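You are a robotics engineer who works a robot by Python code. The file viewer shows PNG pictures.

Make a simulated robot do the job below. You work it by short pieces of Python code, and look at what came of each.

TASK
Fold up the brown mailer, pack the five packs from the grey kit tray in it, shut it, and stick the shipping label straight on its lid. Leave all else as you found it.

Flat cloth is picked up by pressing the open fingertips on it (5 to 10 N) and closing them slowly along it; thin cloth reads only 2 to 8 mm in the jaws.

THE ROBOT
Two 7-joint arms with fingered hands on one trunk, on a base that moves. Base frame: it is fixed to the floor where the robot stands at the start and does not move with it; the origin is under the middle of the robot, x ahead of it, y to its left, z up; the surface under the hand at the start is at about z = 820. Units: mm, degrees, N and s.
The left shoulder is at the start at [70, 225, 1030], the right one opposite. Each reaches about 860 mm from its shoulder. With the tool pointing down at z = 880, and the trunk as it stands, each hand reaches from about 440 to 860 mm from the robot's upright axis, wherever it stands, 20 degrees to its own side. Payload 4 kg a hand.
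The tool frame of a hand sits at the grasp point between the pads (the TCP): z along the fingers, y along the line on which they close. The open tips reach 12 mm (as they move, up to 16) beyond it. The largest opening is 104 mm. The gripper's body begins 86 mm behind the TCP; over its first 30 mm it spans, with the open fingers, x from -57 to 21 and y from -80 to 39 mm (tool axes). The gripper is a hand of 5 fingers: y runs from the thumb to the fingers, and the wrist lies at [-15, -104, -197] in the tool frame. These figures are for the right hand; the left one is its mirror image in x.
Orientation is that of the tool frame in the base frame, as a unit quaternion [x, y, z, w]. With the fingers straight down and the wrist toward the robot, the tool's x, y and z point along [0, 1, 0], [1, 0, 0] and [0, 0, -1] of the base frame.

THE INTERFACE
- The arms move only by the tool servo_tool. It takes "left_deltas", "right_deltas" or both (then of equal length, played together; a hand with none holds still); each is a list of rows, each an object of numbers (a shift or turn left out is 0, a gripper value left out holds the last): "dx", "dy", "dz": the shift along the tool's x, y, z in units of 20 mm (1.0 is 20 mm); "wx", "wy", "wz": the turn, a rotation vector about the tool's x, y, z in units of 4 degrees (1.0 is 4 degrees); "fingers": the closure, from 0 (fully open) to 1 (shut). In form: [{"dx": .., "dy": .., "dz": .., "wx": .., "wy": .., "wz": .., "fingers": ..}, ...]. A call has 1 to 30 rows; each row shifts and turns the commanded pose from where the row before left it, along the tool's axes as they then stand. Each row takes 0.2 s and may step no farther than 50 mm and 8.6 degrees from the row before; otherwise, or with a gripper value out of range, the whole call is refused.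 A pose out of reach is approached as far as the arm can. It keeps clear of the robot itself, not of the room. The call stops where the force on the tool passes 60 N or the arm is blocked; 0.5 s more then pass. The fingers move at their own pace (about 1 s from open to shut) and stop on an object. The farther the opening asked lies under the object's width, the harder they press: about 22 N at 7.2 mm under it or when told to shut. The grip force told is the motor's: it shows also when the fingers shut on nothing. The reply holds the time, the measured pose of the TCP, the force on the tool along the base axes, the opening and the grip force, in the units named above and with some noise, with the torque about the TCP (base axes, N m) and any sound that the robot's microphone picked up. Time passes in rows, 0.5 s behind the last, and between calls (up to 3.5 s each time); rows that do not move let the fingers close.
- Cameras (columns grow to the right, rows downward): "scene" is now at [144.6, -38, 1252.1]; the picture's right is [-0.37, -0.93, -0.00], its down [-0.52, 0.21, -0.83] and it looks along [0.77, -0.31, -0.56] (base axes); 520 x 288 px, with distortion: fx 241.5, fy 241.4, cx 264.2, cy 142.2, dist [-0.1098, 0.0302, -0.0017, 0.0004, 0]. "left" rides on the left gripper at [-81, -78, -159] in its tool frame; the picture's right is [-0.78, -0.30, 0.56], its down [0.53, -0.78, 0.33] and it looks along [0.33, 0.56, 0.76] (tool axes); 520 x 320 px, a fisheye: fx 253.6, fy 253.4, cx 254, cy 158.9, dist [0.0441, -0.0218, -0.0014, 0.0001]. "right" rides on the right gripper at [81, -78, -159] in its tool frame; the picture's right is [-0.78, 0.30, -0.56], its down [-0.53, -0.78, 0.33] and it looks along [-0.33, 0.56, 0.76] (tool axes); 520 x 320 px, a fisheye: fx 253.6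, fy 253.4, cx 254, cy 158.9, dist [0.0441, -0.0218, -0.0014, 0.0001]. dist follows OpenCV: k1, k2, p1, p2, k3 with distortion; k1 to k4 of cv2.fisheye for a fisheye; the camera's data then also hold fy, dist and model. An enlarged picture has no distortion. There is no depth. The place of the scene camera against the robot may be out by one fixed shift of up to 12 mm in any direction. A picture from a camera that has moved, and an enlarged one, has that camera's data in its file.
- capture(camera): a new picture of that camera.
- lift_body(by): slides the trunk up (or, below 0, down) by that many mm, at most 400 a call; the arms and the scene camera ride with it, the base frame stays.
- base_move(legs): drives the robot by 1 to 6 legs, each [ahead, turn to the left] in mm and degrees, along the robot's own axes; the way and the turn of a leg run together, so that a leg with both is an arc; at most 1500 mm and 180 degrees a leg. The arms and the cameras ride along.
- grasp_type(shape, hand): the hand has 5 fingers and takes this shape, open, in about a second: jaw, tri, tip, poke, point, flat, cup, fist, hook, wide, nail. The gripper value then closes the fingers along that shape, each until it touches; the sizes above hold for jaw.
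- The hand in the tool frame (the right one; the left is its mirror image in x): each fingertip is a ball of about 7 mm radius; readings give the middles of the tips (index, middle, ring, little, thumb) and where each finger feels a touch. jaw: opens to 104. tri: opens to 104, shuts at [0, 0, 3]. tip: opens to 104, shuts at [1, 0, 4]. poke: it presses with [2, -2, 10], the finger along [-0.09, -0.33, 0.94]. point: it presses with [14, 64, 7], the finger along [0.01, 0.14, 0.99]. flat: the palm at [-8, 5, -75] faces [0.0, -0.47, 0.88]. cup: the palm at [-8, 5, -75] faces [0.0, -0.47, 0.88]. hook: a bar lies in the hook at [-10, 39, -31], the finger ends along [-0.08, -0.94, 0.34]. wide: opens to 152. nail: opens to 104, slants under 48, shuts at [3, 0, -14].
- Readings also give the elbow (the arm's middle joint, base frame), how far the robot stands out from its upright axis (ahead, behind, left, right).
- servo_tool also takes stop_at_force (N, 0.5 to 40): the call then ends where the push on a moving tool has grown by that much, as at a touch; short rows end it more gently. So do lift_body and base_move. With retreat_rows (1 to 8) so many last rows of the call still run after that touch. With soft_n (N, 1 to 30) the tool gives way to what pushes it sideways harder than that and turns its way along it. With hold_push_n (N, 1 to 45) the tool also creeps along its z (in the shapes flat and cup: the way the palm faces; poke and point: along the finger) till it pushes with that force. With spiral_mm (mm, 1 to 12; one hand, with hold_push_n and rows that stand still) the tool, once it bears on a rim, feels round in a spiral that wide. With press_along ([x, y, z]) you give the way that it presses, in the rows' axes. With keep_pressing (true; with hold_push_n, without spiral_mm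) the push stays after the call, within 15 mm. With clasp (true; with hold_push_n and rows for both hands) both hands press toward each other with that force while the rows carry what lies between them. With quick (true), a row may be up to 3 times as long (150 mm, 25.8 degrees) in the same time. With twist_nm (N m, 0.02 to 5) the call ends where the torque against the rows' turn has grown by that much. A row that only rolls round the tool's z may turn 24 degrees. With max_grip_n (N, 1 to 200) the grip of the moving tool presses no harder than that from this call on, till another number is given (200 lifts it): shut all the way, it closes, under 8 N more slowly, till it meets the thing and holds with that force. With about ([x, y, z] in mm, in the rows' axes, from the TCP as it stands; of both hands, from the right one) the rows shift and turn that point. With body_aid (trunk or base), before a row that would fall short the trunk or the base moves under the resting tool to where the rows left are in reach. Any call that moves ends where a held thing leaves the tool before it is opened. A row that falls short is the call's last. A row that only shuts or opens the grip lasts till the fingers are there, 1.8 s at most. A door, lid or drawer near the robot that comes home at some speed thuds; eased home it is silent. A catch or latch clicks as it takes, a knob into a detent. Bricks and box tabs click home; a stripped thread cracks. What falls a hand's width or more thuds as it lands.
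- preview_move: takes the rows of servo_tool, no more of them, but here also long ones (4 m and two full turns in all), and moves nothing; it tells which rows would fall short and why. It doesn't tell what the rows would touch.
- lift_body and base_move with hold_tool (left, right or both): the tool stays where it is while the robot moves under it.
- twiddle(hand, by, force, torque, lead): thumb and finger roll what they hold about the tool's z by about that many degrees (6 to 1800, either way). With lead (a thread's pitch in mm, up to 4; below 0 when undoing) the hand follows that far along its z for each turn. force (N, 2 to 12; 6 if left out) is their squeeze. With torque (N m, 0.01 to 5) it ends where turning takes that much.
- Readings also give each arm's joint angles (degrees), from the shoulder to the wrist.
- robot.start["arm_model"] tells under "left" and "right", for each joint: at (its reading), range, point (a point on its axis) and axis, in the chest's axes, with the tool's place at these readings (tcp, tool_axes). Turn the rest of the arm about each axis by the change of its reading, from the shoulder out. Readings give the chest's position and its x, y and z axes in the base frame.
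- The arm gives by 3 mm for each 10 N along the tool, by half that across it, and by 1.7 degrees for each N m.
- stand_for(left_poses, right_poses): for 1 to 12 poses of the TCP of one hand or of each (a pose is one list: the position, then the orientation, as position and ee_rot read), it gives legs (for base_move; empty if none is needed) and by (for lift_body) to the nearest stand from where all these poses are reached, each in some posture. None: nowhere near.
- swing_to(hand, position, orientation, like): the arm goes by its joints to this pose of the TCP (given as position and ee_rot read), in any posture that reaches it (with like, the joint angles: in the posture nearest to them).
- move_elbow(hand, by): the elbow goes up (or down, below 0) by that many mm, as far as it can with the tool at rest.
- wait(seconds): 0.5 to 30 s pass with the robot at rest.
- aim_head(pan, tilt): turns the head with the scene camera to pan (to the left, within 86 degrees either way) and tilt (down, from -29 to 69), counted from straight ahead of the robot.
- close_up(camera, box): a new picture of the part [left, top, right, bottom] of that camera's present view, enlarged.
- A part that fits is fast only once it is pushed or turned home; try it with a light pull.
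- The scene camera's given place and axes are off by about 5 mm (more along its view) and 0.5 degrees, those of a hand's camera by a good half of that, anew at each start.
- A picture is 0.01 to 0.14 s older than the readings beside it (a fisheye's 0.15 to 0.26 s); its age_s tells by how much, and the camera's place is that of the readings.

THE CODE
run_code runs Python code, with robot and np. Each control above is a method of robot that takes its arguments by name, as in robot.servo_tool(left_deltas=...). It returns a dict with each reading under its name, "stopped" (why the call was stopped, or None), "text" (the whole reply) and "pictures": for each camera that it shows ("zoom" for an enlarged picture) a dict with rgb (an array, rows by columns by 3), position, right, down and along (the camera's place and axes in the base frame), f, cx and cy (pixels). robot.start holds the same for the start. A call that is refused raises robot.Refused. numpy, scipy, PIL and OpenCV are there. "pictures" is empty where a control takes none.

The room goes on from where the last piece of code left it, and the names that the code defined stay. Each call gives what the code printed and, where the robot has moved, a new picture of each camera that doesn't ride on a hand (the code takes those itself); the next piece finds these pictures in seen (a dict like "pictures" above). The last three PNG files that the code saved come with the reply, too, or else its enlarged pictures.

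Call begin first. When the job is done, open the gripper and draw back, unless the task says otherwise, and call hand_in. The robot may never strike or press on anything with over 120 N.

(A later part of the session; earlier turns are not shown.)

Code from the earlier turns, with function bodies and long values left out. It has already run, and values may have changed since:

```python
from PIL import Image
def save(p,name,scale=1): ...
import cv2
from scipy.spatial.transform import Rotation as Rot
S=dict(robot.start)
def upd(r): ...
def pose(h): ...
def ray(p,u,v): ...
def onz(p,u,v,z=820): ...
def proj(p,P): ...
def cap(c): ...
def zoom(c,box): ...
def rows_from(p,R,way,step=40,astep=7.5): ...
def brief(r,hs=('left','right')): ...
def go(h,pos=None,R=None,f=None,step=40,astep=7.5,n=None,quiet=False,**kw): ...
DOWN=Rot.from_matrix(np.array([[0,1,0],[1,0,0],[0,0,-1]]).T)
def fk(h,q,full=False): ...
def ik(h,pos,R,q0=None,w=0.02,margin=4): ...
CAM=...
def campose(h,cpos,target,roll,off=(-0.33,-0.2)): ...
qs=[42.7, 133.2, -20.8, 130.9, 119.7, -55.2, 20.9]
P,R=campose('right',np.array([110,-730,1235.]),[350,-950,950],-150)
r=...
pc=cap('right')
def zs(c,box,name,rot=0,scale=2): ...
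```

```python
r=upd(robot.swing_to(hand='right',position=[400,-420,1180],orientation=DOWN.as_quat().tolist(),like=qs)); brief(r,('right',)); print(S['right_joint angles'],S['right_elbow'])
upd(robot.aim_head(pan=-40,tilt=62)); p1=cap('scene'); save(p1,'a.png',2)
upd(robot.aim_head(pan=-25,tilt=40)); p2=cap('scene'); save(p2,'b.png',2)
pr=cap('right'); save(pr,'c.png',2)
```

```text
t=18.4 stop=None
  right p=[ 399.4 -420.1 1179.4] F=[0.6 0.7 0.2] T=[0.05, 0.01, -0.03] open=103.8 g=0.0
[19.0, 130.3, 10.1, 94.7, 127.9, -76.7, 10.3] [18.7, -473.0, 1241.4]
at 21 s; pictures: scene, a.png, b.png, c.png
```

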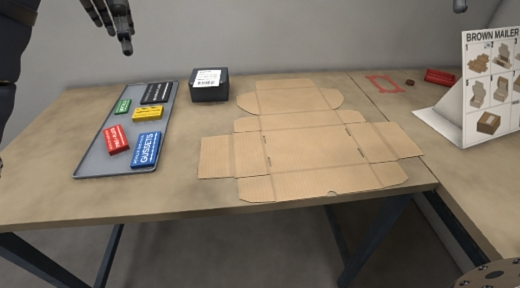

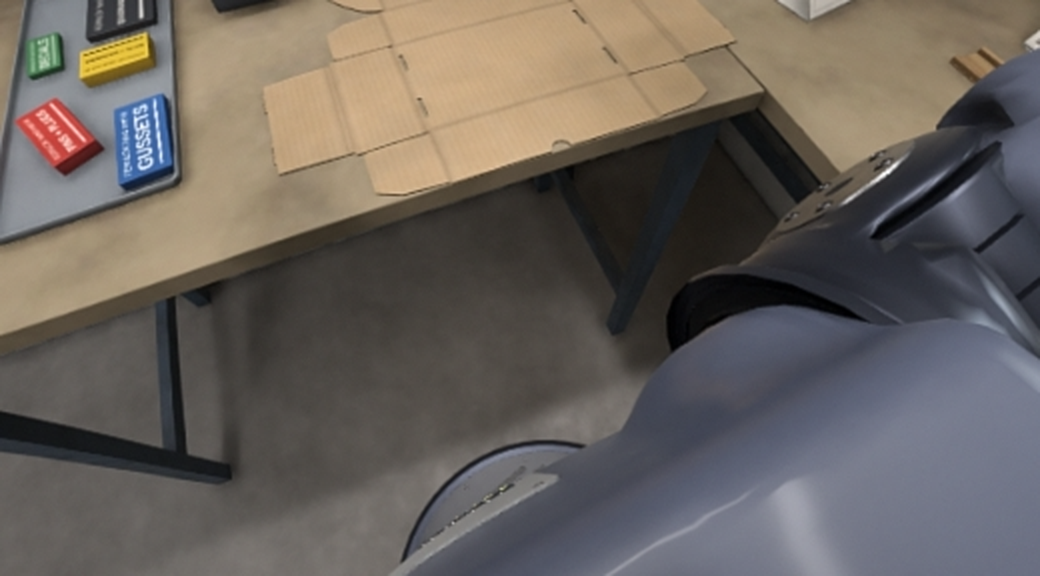

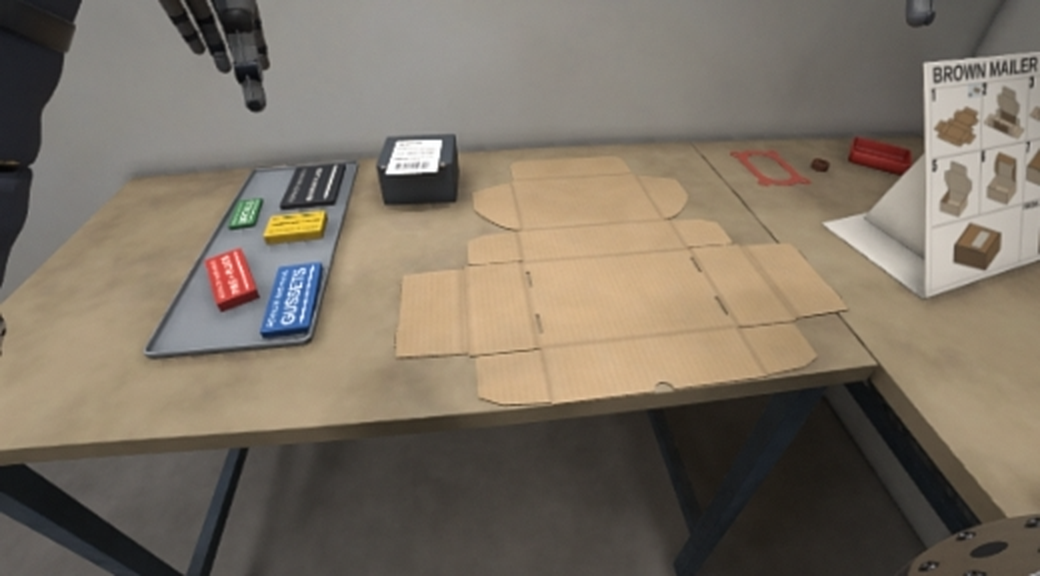

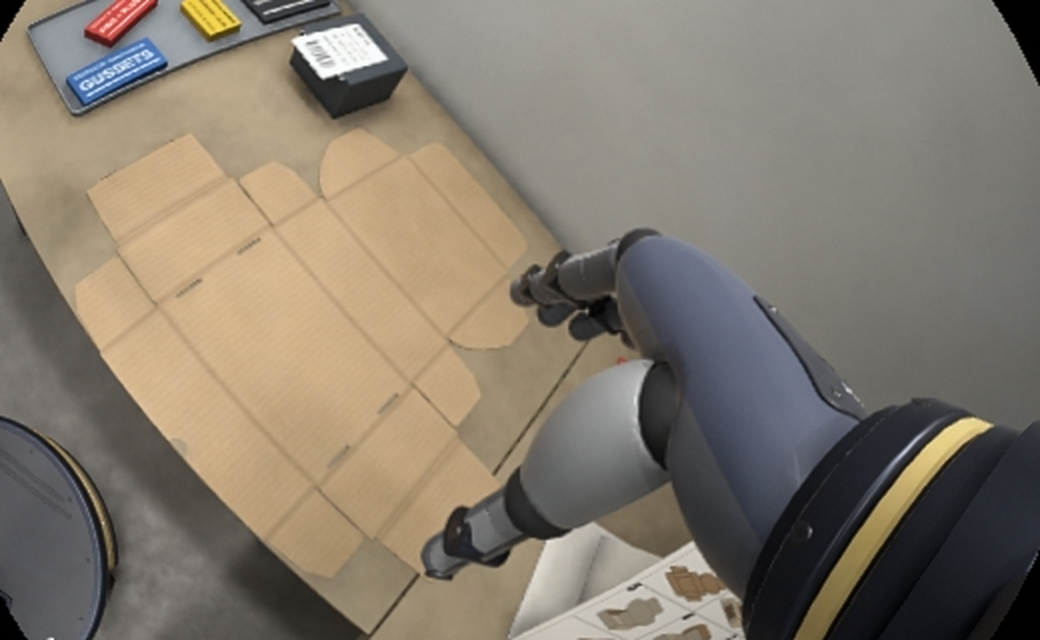

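```python
r=upd(robot.grasp_type(shape='poke',hand='left')); print(S['left_fingertips'],S['left_opening'])
r=go('left',[540,60,900])
r=go('left',[540,60,850])
r=go('left',[540,60,815],step=3,stop_at_force=3); print(r['text'])
r=upd(robot.wait(seconds=1)); brief(r,('left',))
```

```text
[[-2.1, 7.9, 4.7], [8.8, -4.5, -42.4], [24.9, -7.2, -49.2], [37.6, -7.8, -56.4], [-10.2, 1.1, -38.0]] 0.2
t=24.4 stop=None
  left p=[540.3  61.8 898.2] F=[-0.1  0.5  0.4] T=[0.0, 0.03, 0.0] open=0.2 g=0.0
  | left joints allow a turn about the tool's z of: [210.0, -130.0]
t=25.2 stop=None
  left p=[539.8  59.3 848.2] F=[-0.3 -0.2  1. ] T=[0.04, -0.02, -0.03] open=0.2 g=0.0
  | left joints allow a turn about the tool's z of: [220.0, -130.0]
t=27.6 stop=stopped in row 10 (left hand): the force on the tool changed by as much as was asked; the commanded pose now lies on the row's line, as far along as the tool got
  left p=[538.9  61.3 830.3] F=[-0.2  1.3  0.8] T=[0.01, -0.03, -0.02] open=0.2 g=0.0
  | left_touch: [[-5.1, 2.3, 10.3], -, -, -, -]
  | left joints allow a turn about the tool's z of: [220.0, -130.0]
  | stopped in row 10 (left hand): the force on the tool changed by as much as was asked; the commanded pose now lies on the row's line, as far along as the tool got
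t: 27.6
left_position: [538.9, 61.3, 830.3]
left_ee_rot: [0.707, 0.707, 0.0, 0.001]
left_wrist_force: [-0.2, 1.3, 0.8]
left_ft_torque: [0.01, -0.03, -0.02]
left_opening: 0.2
left_finger_force: 0.0
left_shape: poke
left_fingertips: [[-2.6, 0.0, 3.1], [8.8, -4.5, -47.3], [24.5, -7.1, -54.7], [36.9, -8.3, -62.4], [-5.3, -2.9, -40.8]]
left_touch: [[-5.1, 2.3, 10.3], -, -, -, -]
left_joint angles: [74.6, 28.7, -71.4, 111.3, 44.6, -95.6, 72.4]
left_elbow: [360.1, 364.3, 950.2]
right_position: [399.7, -419.8, 1180.4]
right_ee_rot: [0.706, 0.709, 0.001, 0.002]
right_wrist_force: [0.0, 0.5, -0.3]
right_ft_torque: [-0.01, 0.01, 0.0]
right_opening: 103.8
right_finger_force: 0.1
right_shape: jaw
right_fingertips: [[5.8, 58.1, 2.4], [-11.0, 58.9, 4.3], [-27.3, 58.4, 0.0], [-43.4, 56.7, -19.1], [0.0, -58.9, 2.1]]
right_joint angles: [18.4, 130.4, 11.4, 93.5, 128.0, -77.7, 10.1]
right_elbow: [19.8, -475.7, 1235.8]
left joints allow a turn about the tool's z of: [220.0, -130.0]
trunk travel left (down, up): [-519.0, 421.0]
robot x, y, heading: [-0.9, 1.5, -0.1]
stands out: [582.0, 270.0, 437.0, 547.0]
chest position: [-0.6, -0.7, 1023.8]
chest axes: [[1.0, 0.0001, 0.0002], [-0.0001, 1.0, 0.0], [-0.0002, 0.0, 1.0]]
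head pan, tilt: [-25.0, 40.0]
stopped in row 10 (left hand): the force on the tool changed by as much as was asked; the commanded pose now lies on the row's line, as far along as the tool got
t=28.6 stop=None
  left p=[539.   60.8 830.1] F=[ 0.2 -0.4  1.3] T=[0.0, -0.01, 0.0] open=0.2 g=0.0
  | left_touch: [[-4.0, 4.0, 11.1], -, -, -, -]
at 29 s; pictures: scene
```

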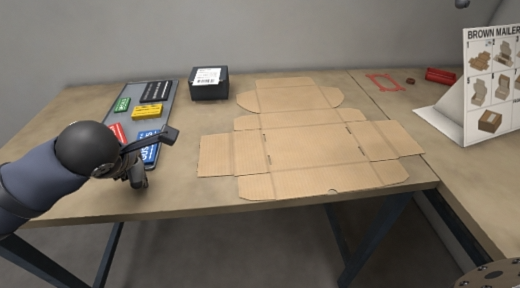

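```python
r=go('left',[520,150,1080])
TH=np.radians(-18.0)
def setframe(th,o=(0,0)):
    global RW,OW
    RW=Rot.from_euler('z',th); OW=np.array([o[0],o[1],0.])
setframe(TH)
def W2B(p): return RW.apply(np.array(p,float))+OW
def B2W(p): return RW.inv().apply(np.array(p,float)-OW)
def ortho(ps,ur,vr,z=822,s=2,grid=50,name=None):
    """top view in work frame: image up=+u, left=+v"""
    if isinstance(ps,dict): ps=[ps]
    us=np.arange(ur[1],ur[0],-1/s); vs=np.arange(vr[1],vr[0],-1/s)
    U,V=np.meshgrid(us,vs,indexing='ij'); P=W2B(np.stack([U.ravel(),V.ravel(),np.full(U.size,z)],1))
    out=np.zeros(U.shape+(3,),np.uint8)
    for p in ps:
        uv=proj(p,P).reshape(U.shape+(2,)).astype(np.float32)
        front=(((P-p['position'])@np.array(p['along']))>0).reshape(U.shape)
        im=cv2.remap(p['rgb'],uv[...,0],uv[...,1],cv2.INTER_CUBIC)
        H,Wd=p['rgb'].shape[:2]; m=front&(uv[...,0]>1)&(uv[...,0]<Wd-2)&(uv[...,1]>1)&(uv[...,1]<H-2)
        out[m]=im[m]
    if grid:
        for u in np.arange(np.ceil(ur[0]/grid)*grid,ur[1],grid):
            for v in np.arange(np.ceil(vr[0]/grid)*grid,vr[1],grid):
                x,y=int(round((vr[1]-v)*s)),int(round((ur[1]-u)*s)); cv2.drawMarker(out,(x,y),(0,0,255),cv2.MARKER_CROSS,7,1)
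            cv2.putText(out,'%d'%u,(2,int((ur[1]-u)*s)+4),0,0.4,(255,255,0),1)
        for v in np.arange(np.ceil(vr[0]/grid)*grid,vr[1],grid):
            cv2.putText(out,'%d'%v,(int((vr[1]-v)*s)-14,12),0,0.4,(255,255,0),1)
    if name: Image.fromarray(out).save(name)
    return out
upd(robot.aim_head(pan=-30,tilt=40)); p=cap('scene')
tiles=[p]
for b in [(170,70,310,150),(280,70,420,150),(170,135,310,215),(280,125,420,205)]: tiles.append(zoom('scene',b))
ortho(tiles,(400,1060),(-520,180),name='a.png');
```

```text
t=30.5 stop=None
  left p=[ 521.5  149.  1081.8] F=[-0.3 -0.1  0. ] T=[-0.02, 0.03, 0.01] open=0.2 g=0.1
  | left joints allow a turn about the tool's z of: [130.0, -110.0]
at 32 s; pictures: scene, a.png
```

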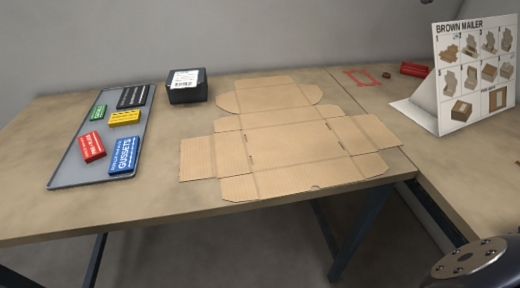

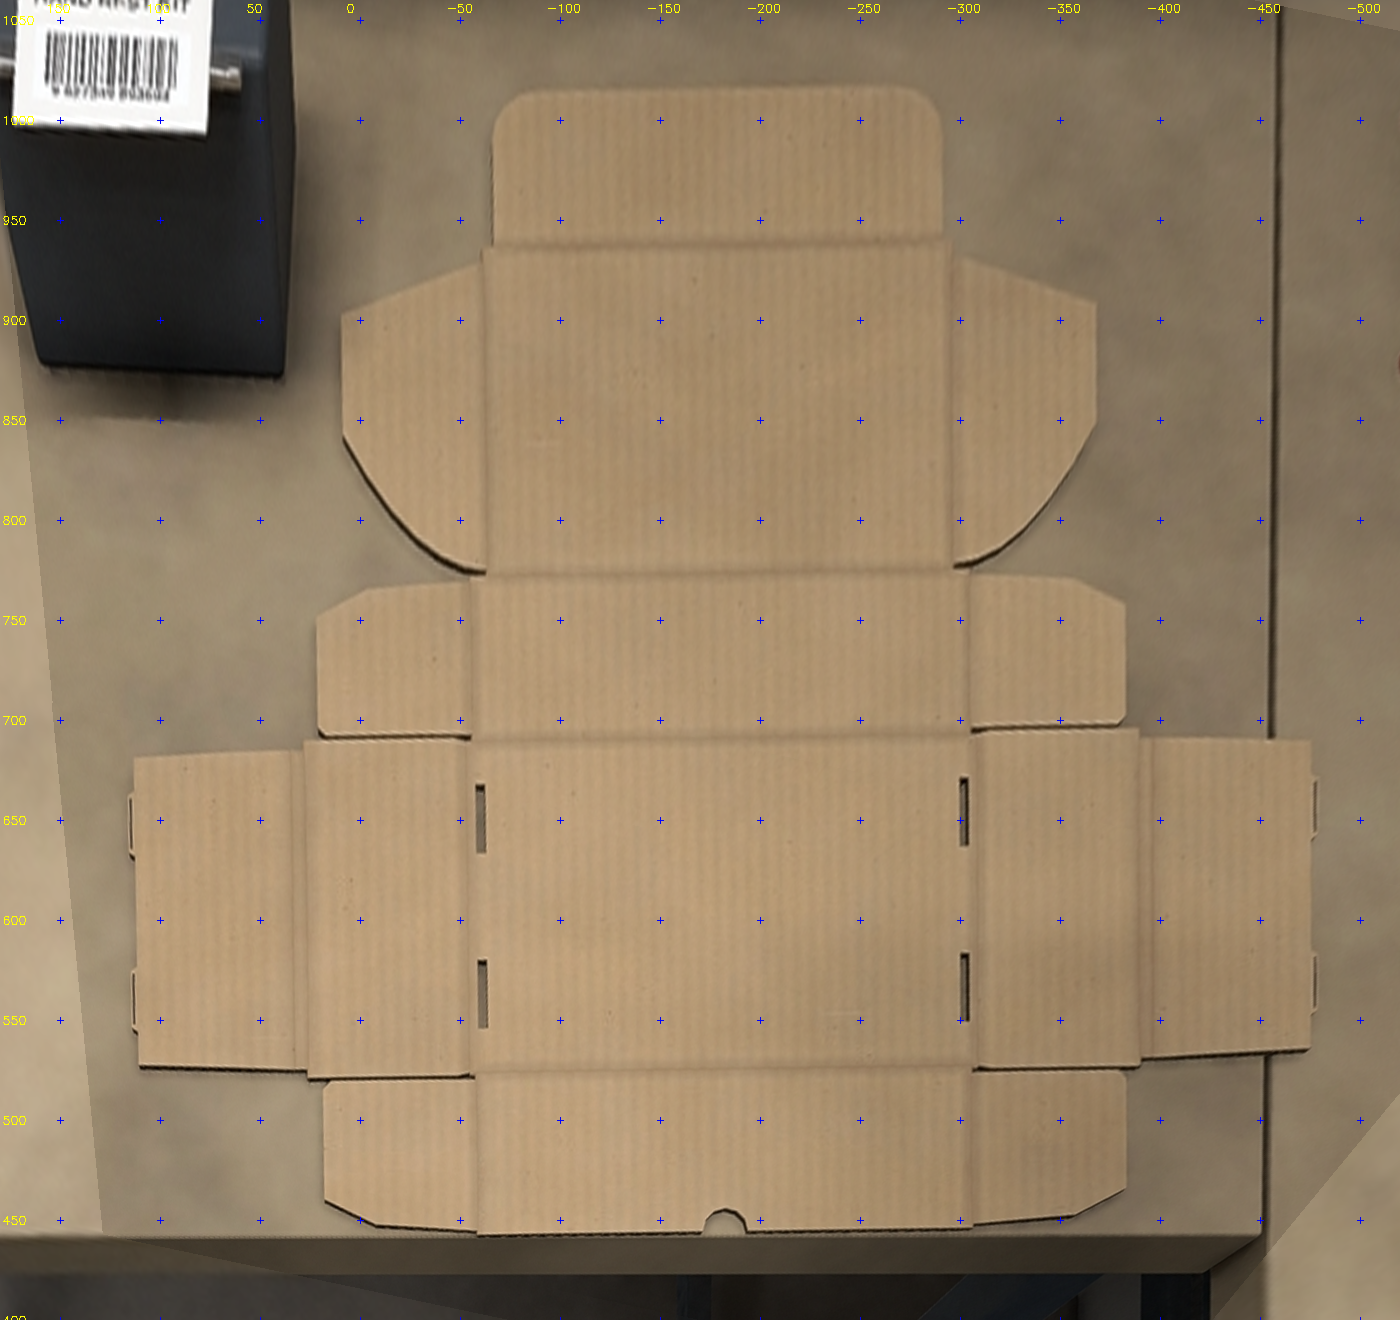

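```python
r=go('left',[380,380,1150])
upd(robot.aim_head(pan=0,tilt=35)); p=cap('scene')
tiles2=[p]
for b in [(140,85,280,165),(140,150,280,230),(260,85,400,165)]: tiles2.append(zoom('scene',b))
ortho(tiles2,(420,1150),(-20,560),z=822,s=1.6,name='a.png')
```

```text
t=33.4 stop=None
  left p=[ 376.5  381.3 1149.8] F=[-0.3  0.  -0.9] T=[0.02, 0.03, 0.01] open=0.2 g=0.1
  | left joints allow a turn about the tool's z of: [90.0, -40.0]
at 35 s; pictures: scene, a.png
```

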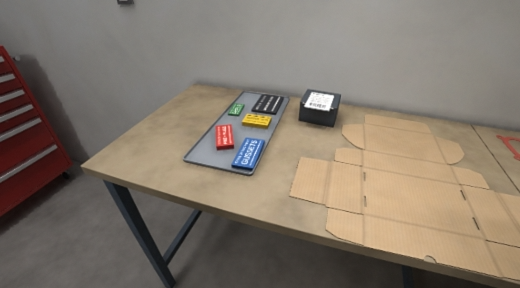

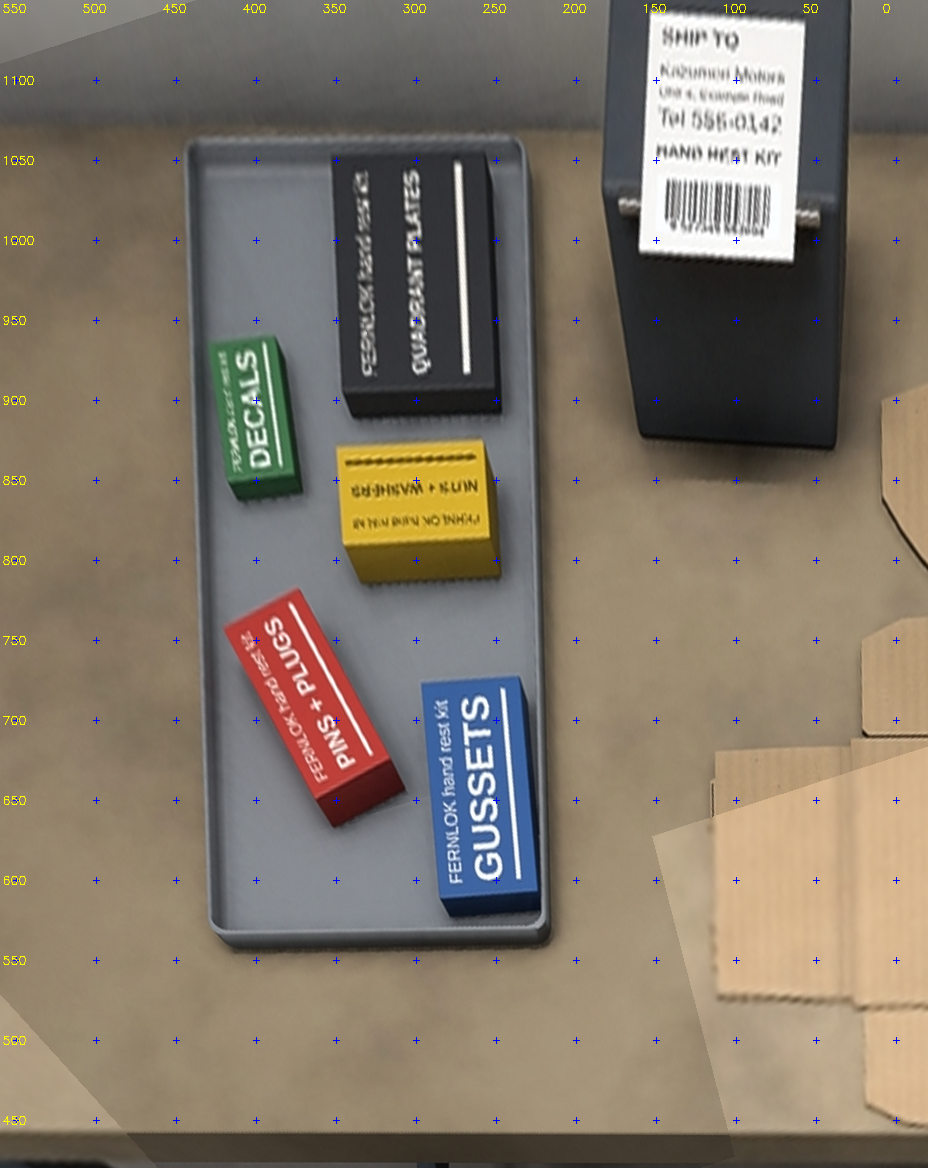

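```python
r=go('left',[450,250,1100])
r=upd(robot.lift_body(by=130)); brief(r); print(S['stands out'],S['left_elbow'],S['right_elbow'])
tgt=W2B([50,-125,0]); cur=np.array(S['robot x, y, heading']); d=tgt[:2]-cur[:2]; ang=np.degrees(np.arctan2(d[1],d[0])); print(tgt,ang,np.linalg.norm(d))
r=upd(robot.base_move(legs=[[0,float(ang-cur[2])],[float(np.linalg.norm(d)),0],[0,float(-18-ang)]])); brief(r); print(S['robot x, y, heading'],B2W([*S['robot x, y, heading'][:2],0]),S['stands out'])
upd(robot.aim_head(pan=-5,tilt=48))
```

```text
t=36.6 stop=None
  left p=[ 452.4  248.9 1098.1] F=[ 0.4 -0.9  0.4] T=[-0.01, 0.01, 0.01] open=0.2 g=0.1
  | left joints allow a turn about the tool's z of: [130.0, -110.0]
t=38.8 stop=None
  left p=[ 453.6  249.1 1227.9] F=[ 0.8  0.4 -0.2] T=[0.01, 0.01, 0.01] open=0.2 g=0.0
  right p=[ 399.5 -420.  1309.3] F=[ 0.3 -0.3  0.4] T=[0.0, 0.01, -0.02] open=103.8 g=0.1
[496.0, 270.0, 568.0, 546.0] [236.0, 492.7, 1248.9] [18.3, -473.5, 1366.4]
[   8.9 -134.3    0. ] -85.86262012599443 136.1878298729337
t=50.0 stop=stopped in leg 3: the robot was blocked (the scanner: something stands in an arm's way); the commanded pose is now the measured one
  left p=[ 426.4 -443.9 1230. ] F=[ 0.9  0.2 -0.2] T=[-0.01, 0.02, 0.0] open=0.2 g=0.1
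  right p=[-204.  -672.2 1308.6] F=[0.4 0.  0.1] T=[-0.03, 0.01, -0.04] open=104.0 g=0.1
  | stops so far: 1
  | stopped in leg 3: the robot was blocked (the scanner: something stands in an arm's way); the commanded pose is now the measured one
[12.1, -135.7, -65.6] [  53.4 -125.3    0. ] [495.0, 270.0, 568.0, 546.0]
at 51 s; pictures: scene
```

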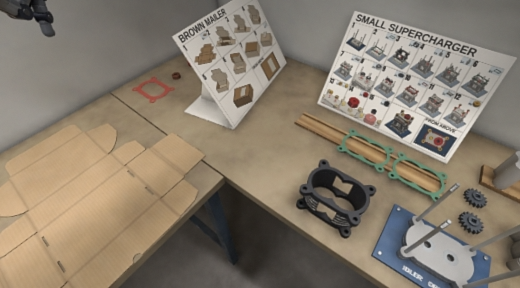

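```python
print(S['left_elbow'],S['right_elbow'])
ims=[]
for pan in (-75,0,75):
    upd(robot.aim_head(pan=pan,tilt=10)); ims.append(cap('scene')['rgb'])
save(np.vstack(ims),'a.png',1.5)
save(cap('right'),'b.png',1.5)
```

```text
[557.9, -145.7, 1249.6] [-409.8, -348.9, 1364.2]
at 57 s; pictures: scene, a.png, b.png
```

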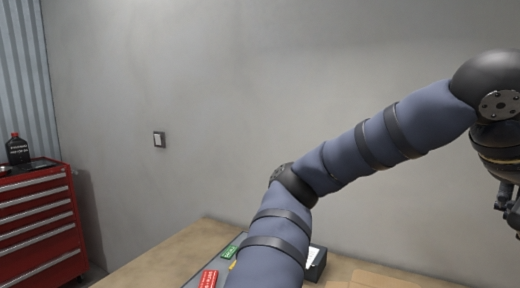

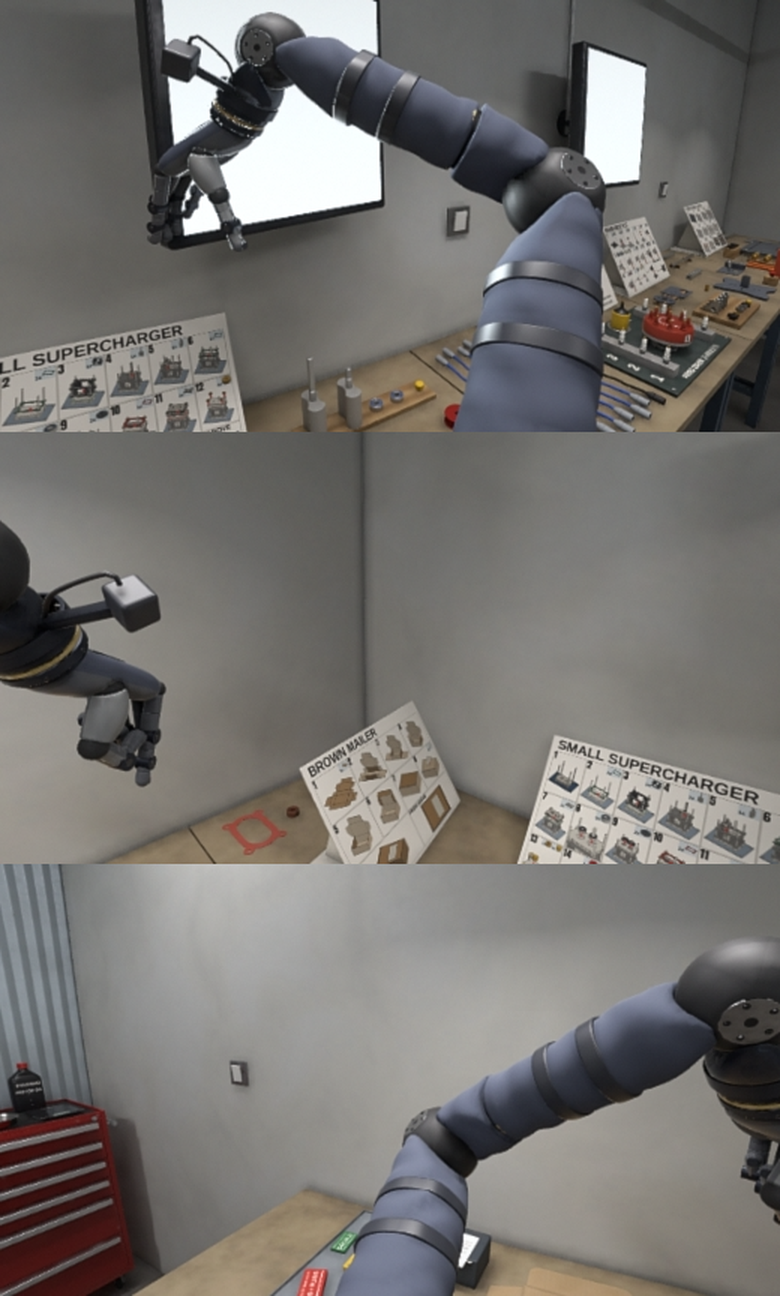

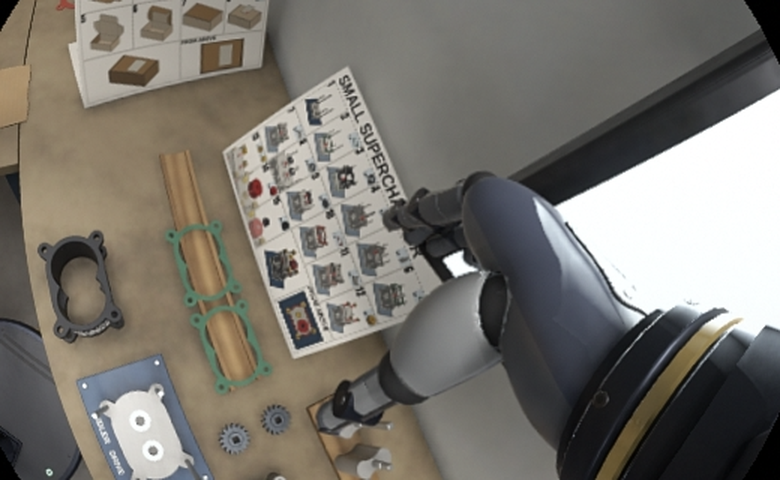

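```python
def R2B(p):
    x,y,h=S['robot x, y, heading']; return Rot.from_euler('z',h,degrees=True).apply(p)+[x,y,0]
r=go('right',R2B([330,-310,1230]),step=25)
r=go('right',R2B([370,-220,1200]),step=25)
print(S['right_elbow'],S['stands out'])
upd(robot.aim_head(pan=-65,tilt=10)); save(cap('scene'),'a.png',1.5)
```

```text
t=58.7 stop=None
  right p=[-136.1 -563.1 1230.6] F=[-0.1 -0.3  0. ] T=[0.03, -0.01, 0.03] open=104.0 g=0.1
  | right joints allow a turn about the tool's z of: [100.0, -140.0]
  | stops so far: 1
t=60.2 stop=None
  right p=[ -35.2 -566.5 1201.1] F=[-0.1  0.1 -0.5] T=[-0.05, 0.01, -0.01] open=104.0 g=0.0
  | right joints allow a turn about the tool's z of: [80.0, -170.0]
  | stops so far: 1
[-380.2, -364.1, 1394.4] [495.0, 270.0, 568.0, 531.0]
at 63 s; pictures: scene, a.png
```

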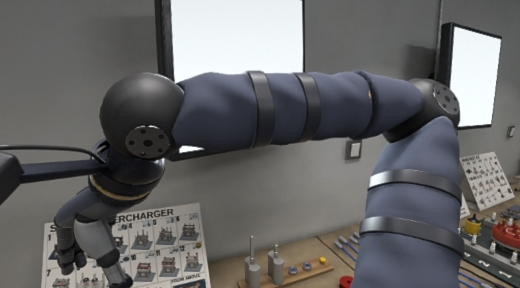

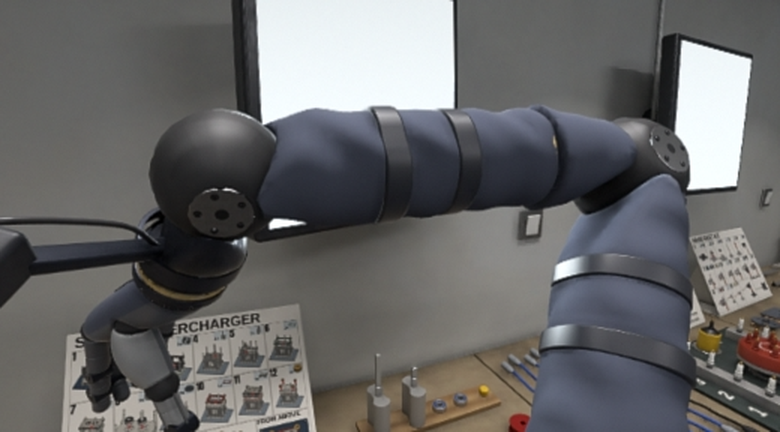

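```python
pm1=cap('scene')
r=upd(robot.base_move(legs=[[0,float(-18-S['robot x, y, heading'][2])]])); brief(r); print(S['robot x, y, heading'],B2W([*S['robot x, y, heading'][:2],0]),S['stands out'])
upd(robot.aim_head(pan=-85,tilt=10)); pm2=cap('scene'); save(np.vstack([pm1['rgb'],pm2['rgb']]),'a.png',2)
upd(robot.aim_head(pan=-5,tilt=48))
```

```text
t=65.6 stop=None
  left p=[ 518.6  -30.7 1228.1] F=[-0.7  0.1 -0.2] T=[0.03, 0.02, 0.02] open=0.2 g=0.0
  right p=[ 303.7 -455.4 1200.6] F=[-0.2 -0.1  0.2] T=[-0.01, 0.0, -0.01] open=104.0 g=0.1
  | stops so far: 1
[10.9, -132.4, -17.3] [  51.3 -122.6    0. ] [495.0, 270.0, 568.0, 531.0]
at 69 s; pictures: scene, a.png
```

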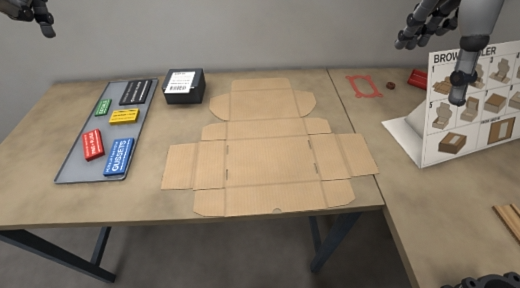

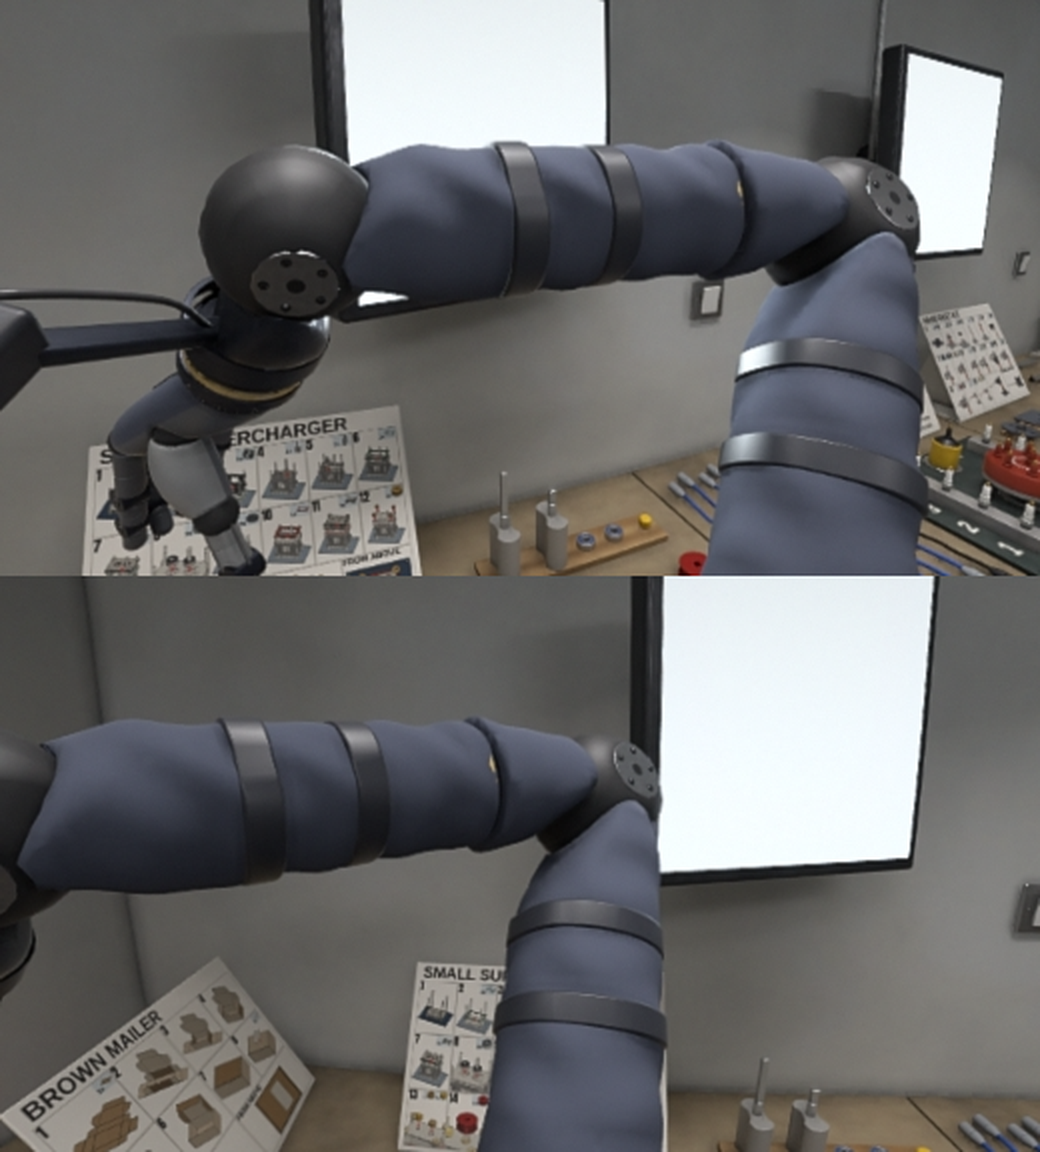

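```python
def Rt(z,y):
    """tool rotation in W from tool z and approximate tool y"""
    z=np.array(z,float); z/=np.linalg.norm(z); y=np.array(y,float); y=y-z*(y@z); y/=np.linalg.norm(y)
    return Rot.from_matrix(np.stack([np.cross(y,z),y,z],1))
def poseW(h):
    p,R=pose(h); return B2W(p),RW.inv()*R
def brief(r,hs=('left','right')):
    s='t=%.1f stop=%s'%(r['t'],(r['stopped'] or '')[:110])
    for h in hs:
        s+='\n  %s W=%s F=%s T=%s open=%.1f g=%.1f'%(h,B2W(r[h+'_position']),RW.inv().apply(r[h+'_wrist_force']),np.round(RW.inv().apply(r[h+'_ft_torque']),2).tolist(),r[h+'_opening'],r[h+'_finger_force'])
    known=('t:','left_','right_','trunk','robot x','stands','chest','head','left joints','right joints','stopped in','stops so far')
    for l in r['text'].split('\n'):
        if not l.startswith(known) or '_touch' in l: s+='\n  | '+l
    print(s)
def goW(h,p=None,R=None,**kw):
    return go(h,None if p is None else W2B(p),None if R is None else RW*R,**kw)
def shape(h,s):
    r=upd(robot.grasp_type(shape=s,hand=h)); return r
def fing(h,f,n=2,**kw):
    return upd(robot.servo_tool(**{h+'_deltas':[{'fingers':f}]+[{}]*n},**kw))
r=goW('right',[560,-130,1080],Rt([0,0,-1],[0,1,0]))
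print(S['right_joint angles'],B2W(S['right_elbow']))
upd(robot.aim_head(pan=0,tilt=25))
ims=[]
for s,f in [('nail',0.55),('nail',1),('poke',None),('point',None),('flat',None),('jaw',1)]:
    shape('right',s)
    if f is not None: fing('right',f)
    print(s,f,S['right_opening'],S['right_fingertips'])
    p=cap('scene'); P,R=pose('right'); c=proj(p,P+R.apply([0,0,-50]))[0]
    z=zoom('scene',[c[0]-90,c[1]-50,c[0]+90,c[1]+50]); im=z['rgb'].copy()
    for t in S['right_fingertips']:
        q=proj(z,P+R.apply(t))[0]; cv2.circle(im,(int(q[0]),int(q[1])),2,(255,0,0),-1)
    ims.append(im)
save(np.vstack([np.hstack(ims[0:2]),np.hstack(ims[2:4]),np.hstack(ims[4:6])]),'a.png',1.4)
```

```text
t=71.6 stop=
  right W=[ 552.6 -142.2 1085.3] F=[-0.3  0.1 -0.5] T=[-0.02, -0.02, 0.01] open=104.0 g=0.0
  | right hand out of reach, approached as far as the arm can: row 12 (row 12: joint 1, 2 at its end (1 is at the shoulder); short by 14.0 mm and 5.0 degrees)
[-66.1, 146.8, 80.1, 94.7, 126.9, -58.7, -29.0] [ 393.4 -508.6 1265.3]
nail 0.55 47.6 [[1.2, 30.2, -13.3], [-8.4, -3.9, -46.6], [-24.5, -7.7, -55.2], [-37.1, -8.3, -62.3], [0.8, -30.4, -13.7]]
nail 1 0.0 [[5.1, 3.1, -13.2], [-7.9, -4.3, -50.2], [-24.5, -7.1, -58.0], [-36.6, -7.9, -64.3], [2.2, -6.7, -15.2]]
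poke None 0.0 [[2.0, 2.9, 2.5], [-8.9, -2.8, -45.0], [-24.8, -6.5, -49.7], [-37.8, -8.3, -57.1], [10.2, 0.7, -38.8]]
point None 0.0 [[14.3, 61.8, 0.8], [-8.8, -8.1, -51.7], [-24.7, -11.5, -58.2], [-36.6, -10.3, -61.6], [19.1, 33.2, -26.7]]
flat None 0.0 [[11.0, 92.1, -19.3], [-10.2, 102.9, -14.6], [-31.7, 88.6, -15.7], [-55.9, 67.5, -29.5], [41.8, 56.1, -47.0]]
jaw 1 0.0 [[7.5, 0.0, 2.9], [-12.0, 4.7, 3.0], [-26.3, 3.8, 0.5], [-43.3, 4.7, -11.8], [-1.4, 4.2, -0.3]]
at 90 s; pictures: scene, a.png
```

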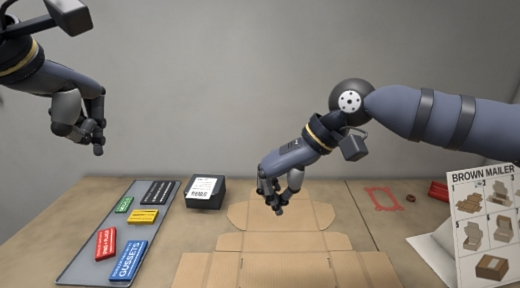

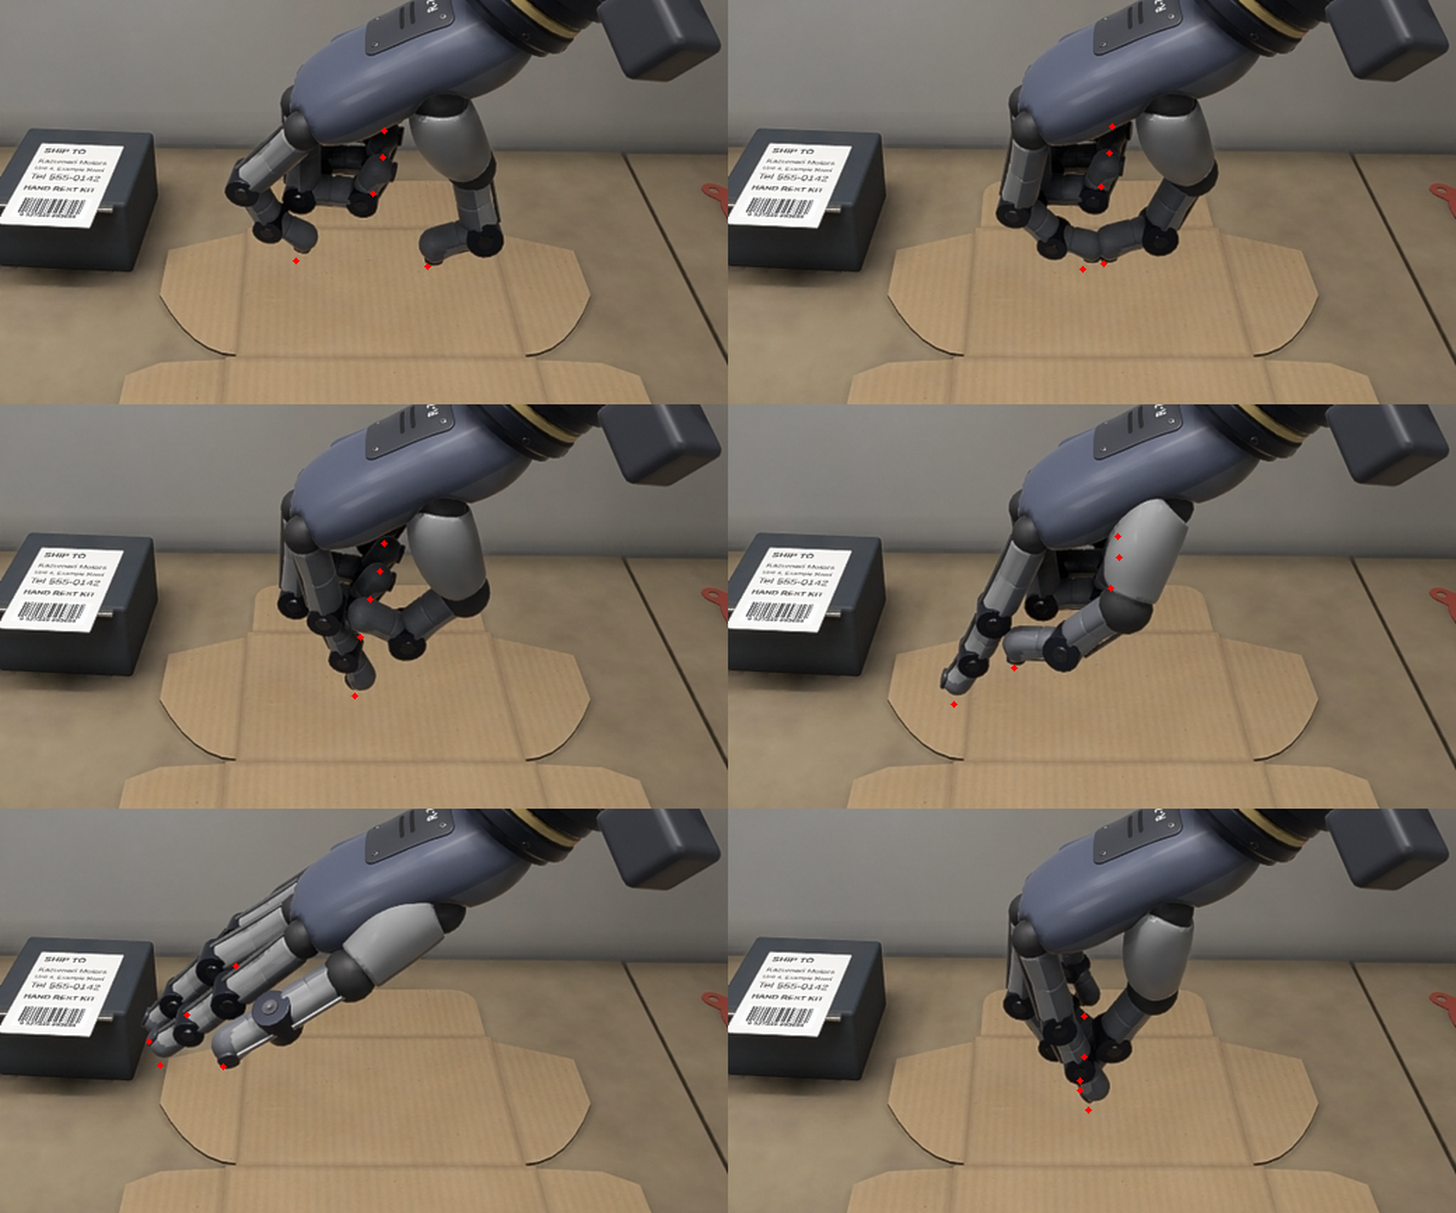

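```python
shape('right','nail'); fing('right',0.55)
p=cap('scene'); P,R=pose('right'); c=proj(p,P+R.apply([0,0,-25]))[0]
z=zoom('scene',[c[0]-43,c[1]-24,c[0]+43,c[1]+24]); save(z,'a.png',2)
pr=cap('right'); c=proj(pr,P+R.apply([0,0,-15]))[0]; print(c)
z=zoom('right',[c[0]-70,c[1]-60,c[0]+70,c[1]+60]); save(z,'b.png',2)
for q0 in ([60,30,-60,100,40,-80,0],[40,60,-40,100,60,-60,0],[20,90,0,100,90,-60,0]):
  for P_,R_ in [([600,-330,850],Rt([0,0,-1],[0,1,0])),([600,-180,850],Rt([0,0,-1],[1,0,0]))]:
    q,e,a=ik('right',W2B(P_),RW*R_,q0); print(q,round(e,1),round(a,1),B2W(fk('right',q,True)[2][3]))
```

```text
[260.7 200.8]
[ 46.2  39.1 -36.8  82.7  87.2 -87.7 -62.4] 0.0 0.0 [ 331.1 -542.8  982.3]
[ 42.2  19.9 -50.7 107.1  16.3 -94.9  53.6] 0.0 0.0 [ 349.4 -441.6  927.7]
[ 48.   40.8 -40.6  82.7  89.7 -85.4 -62.4] 0.0 0.0 [ 331.9 -549.9  991.7]
[ 42.7  20.4 -51.5 107.1  16.9 -94.7  54.3] 0.0 0.0 [ 351.  -443.8  930.3]
[ 45.8  38.7 -35.9  82.7  86.6 -88.2 -62.5] 0.0 0.0 [ 330.9 -541.1  980.2]
[ 40.2  18.4 -48.2 107.1  14.4 -95.6  51.1] 0.0 0.0 [ 343.6 -433.7  919.1]
at 93 s; pictures: scene, a.png, b.png
```

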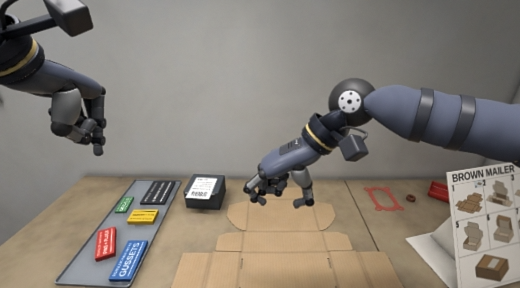

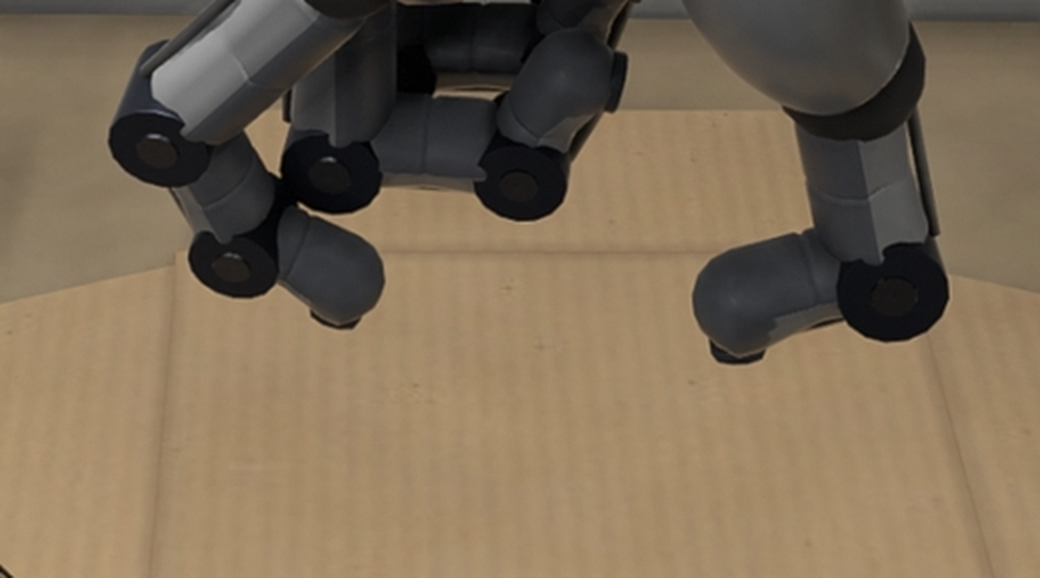

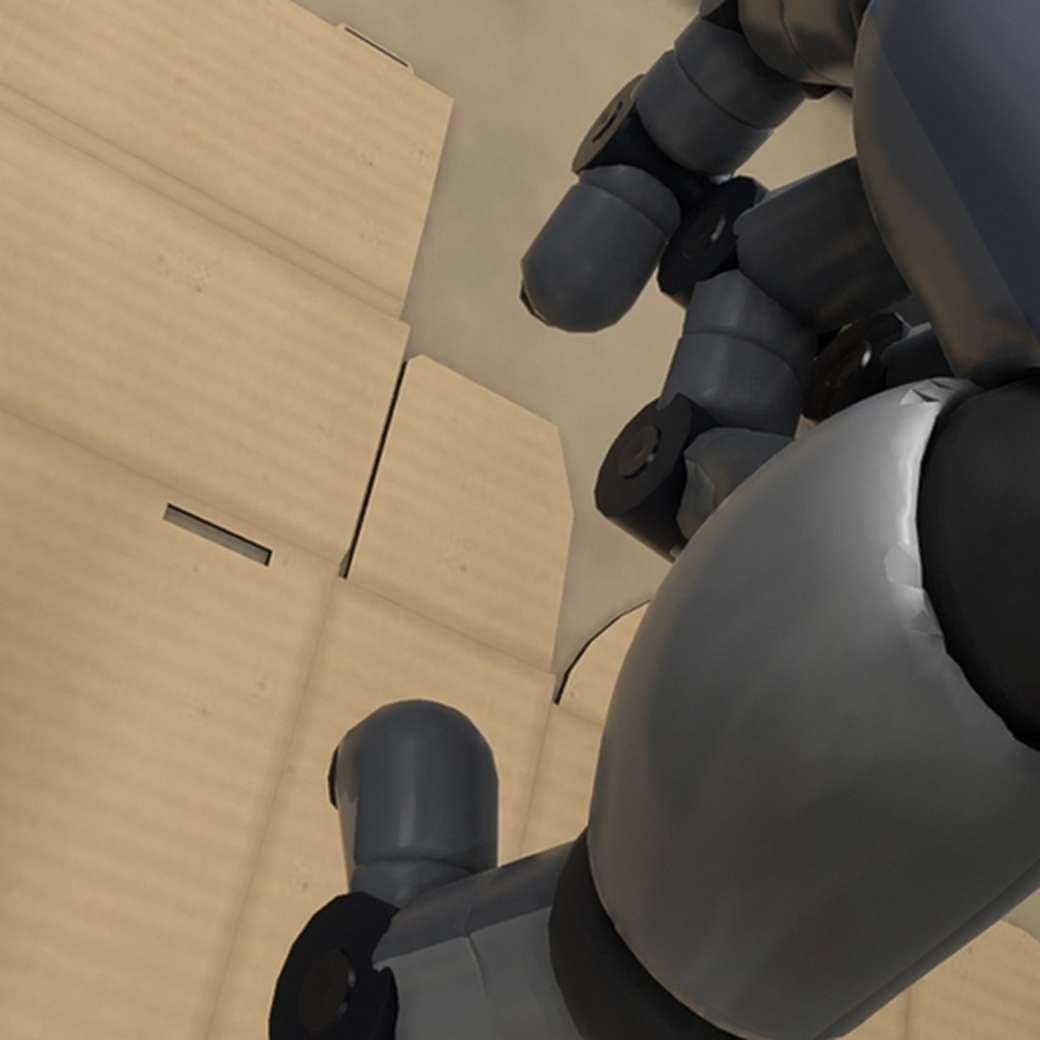

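```python
shape('right','point'); shape('left','point')
RL=Rt([0,0,-1],[0.5,-1,0]); RR=Rt([0,0,-1],[0.5,1,0])
def swing(h,p,R,like=None):
    kw={} if like is None else dict(like=[float(x) for x in like])
    r=upd(robot.swing_to(hand=h,position=W2B(p).tolist(),orientation=(RW*R).as_quat().tolist(),**kw)); brief(r,(h,)); print('   q',S[h+'_joint angles'],'elbow',B2W(S[h+'_elbow'])); return r
q,e,a=ik('right',W2B([560,-330,1020]),RW*RR,[60,70,-60,90,90,-70,-20]); print(q,e,a,B2W(fk('right',q,True)[2][3]))
swing('right',[560,-330,1020],RR,q)
q,e,a=ik('left',W2B([560,80,1020]),RW*RL,[60,70,-60,90,90,-70,-20]); print(q,e,a,B2W(fk('left',q,True)[2][3]))
swing('left',[560,80,1020],RL,q)
upd(robot.aim_head(pan=-3,tilt=48))
```

```text
[ 71.6  59.4 -54.6 106.9  97.9 -75.9 -17.9] 0.0015397631222919081 0.0004559674464261016 [ 307.1 -619.9 1106.6]
t=100.8 stop=
  right W=[ 559.4 -328.6 1020.8] F=[1.1 0.4 0.2] T=[-0.02, 0.03, -0.01] open=0.1 g=0.1
   q [70.2, 58.7, -52.7, 107.0, 97.0, -76.9, -17.6] elbow [ 308.2 -620.8 1102.5]
[ 72.5  56.1 -55.5 105.5  97.  -76.2 -17.9] 0.0015076176338166803 0.000587464288804308 [ 307.4  369.3 1105.1]
t=103.7 stop=
  left W=[ 559.3   80.3 1019.5] F=[ 0.5 -0.9 -0.5] T=[-0.0, -0.02, -0.02] open=0.2 g=0.1
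   q [72.3, 56.1, -54.9, 105.8, 96.8, -76.6, -17.4] elbow [ 308.1  366.8 1100.9]
at 105 s; pictures: scene
```

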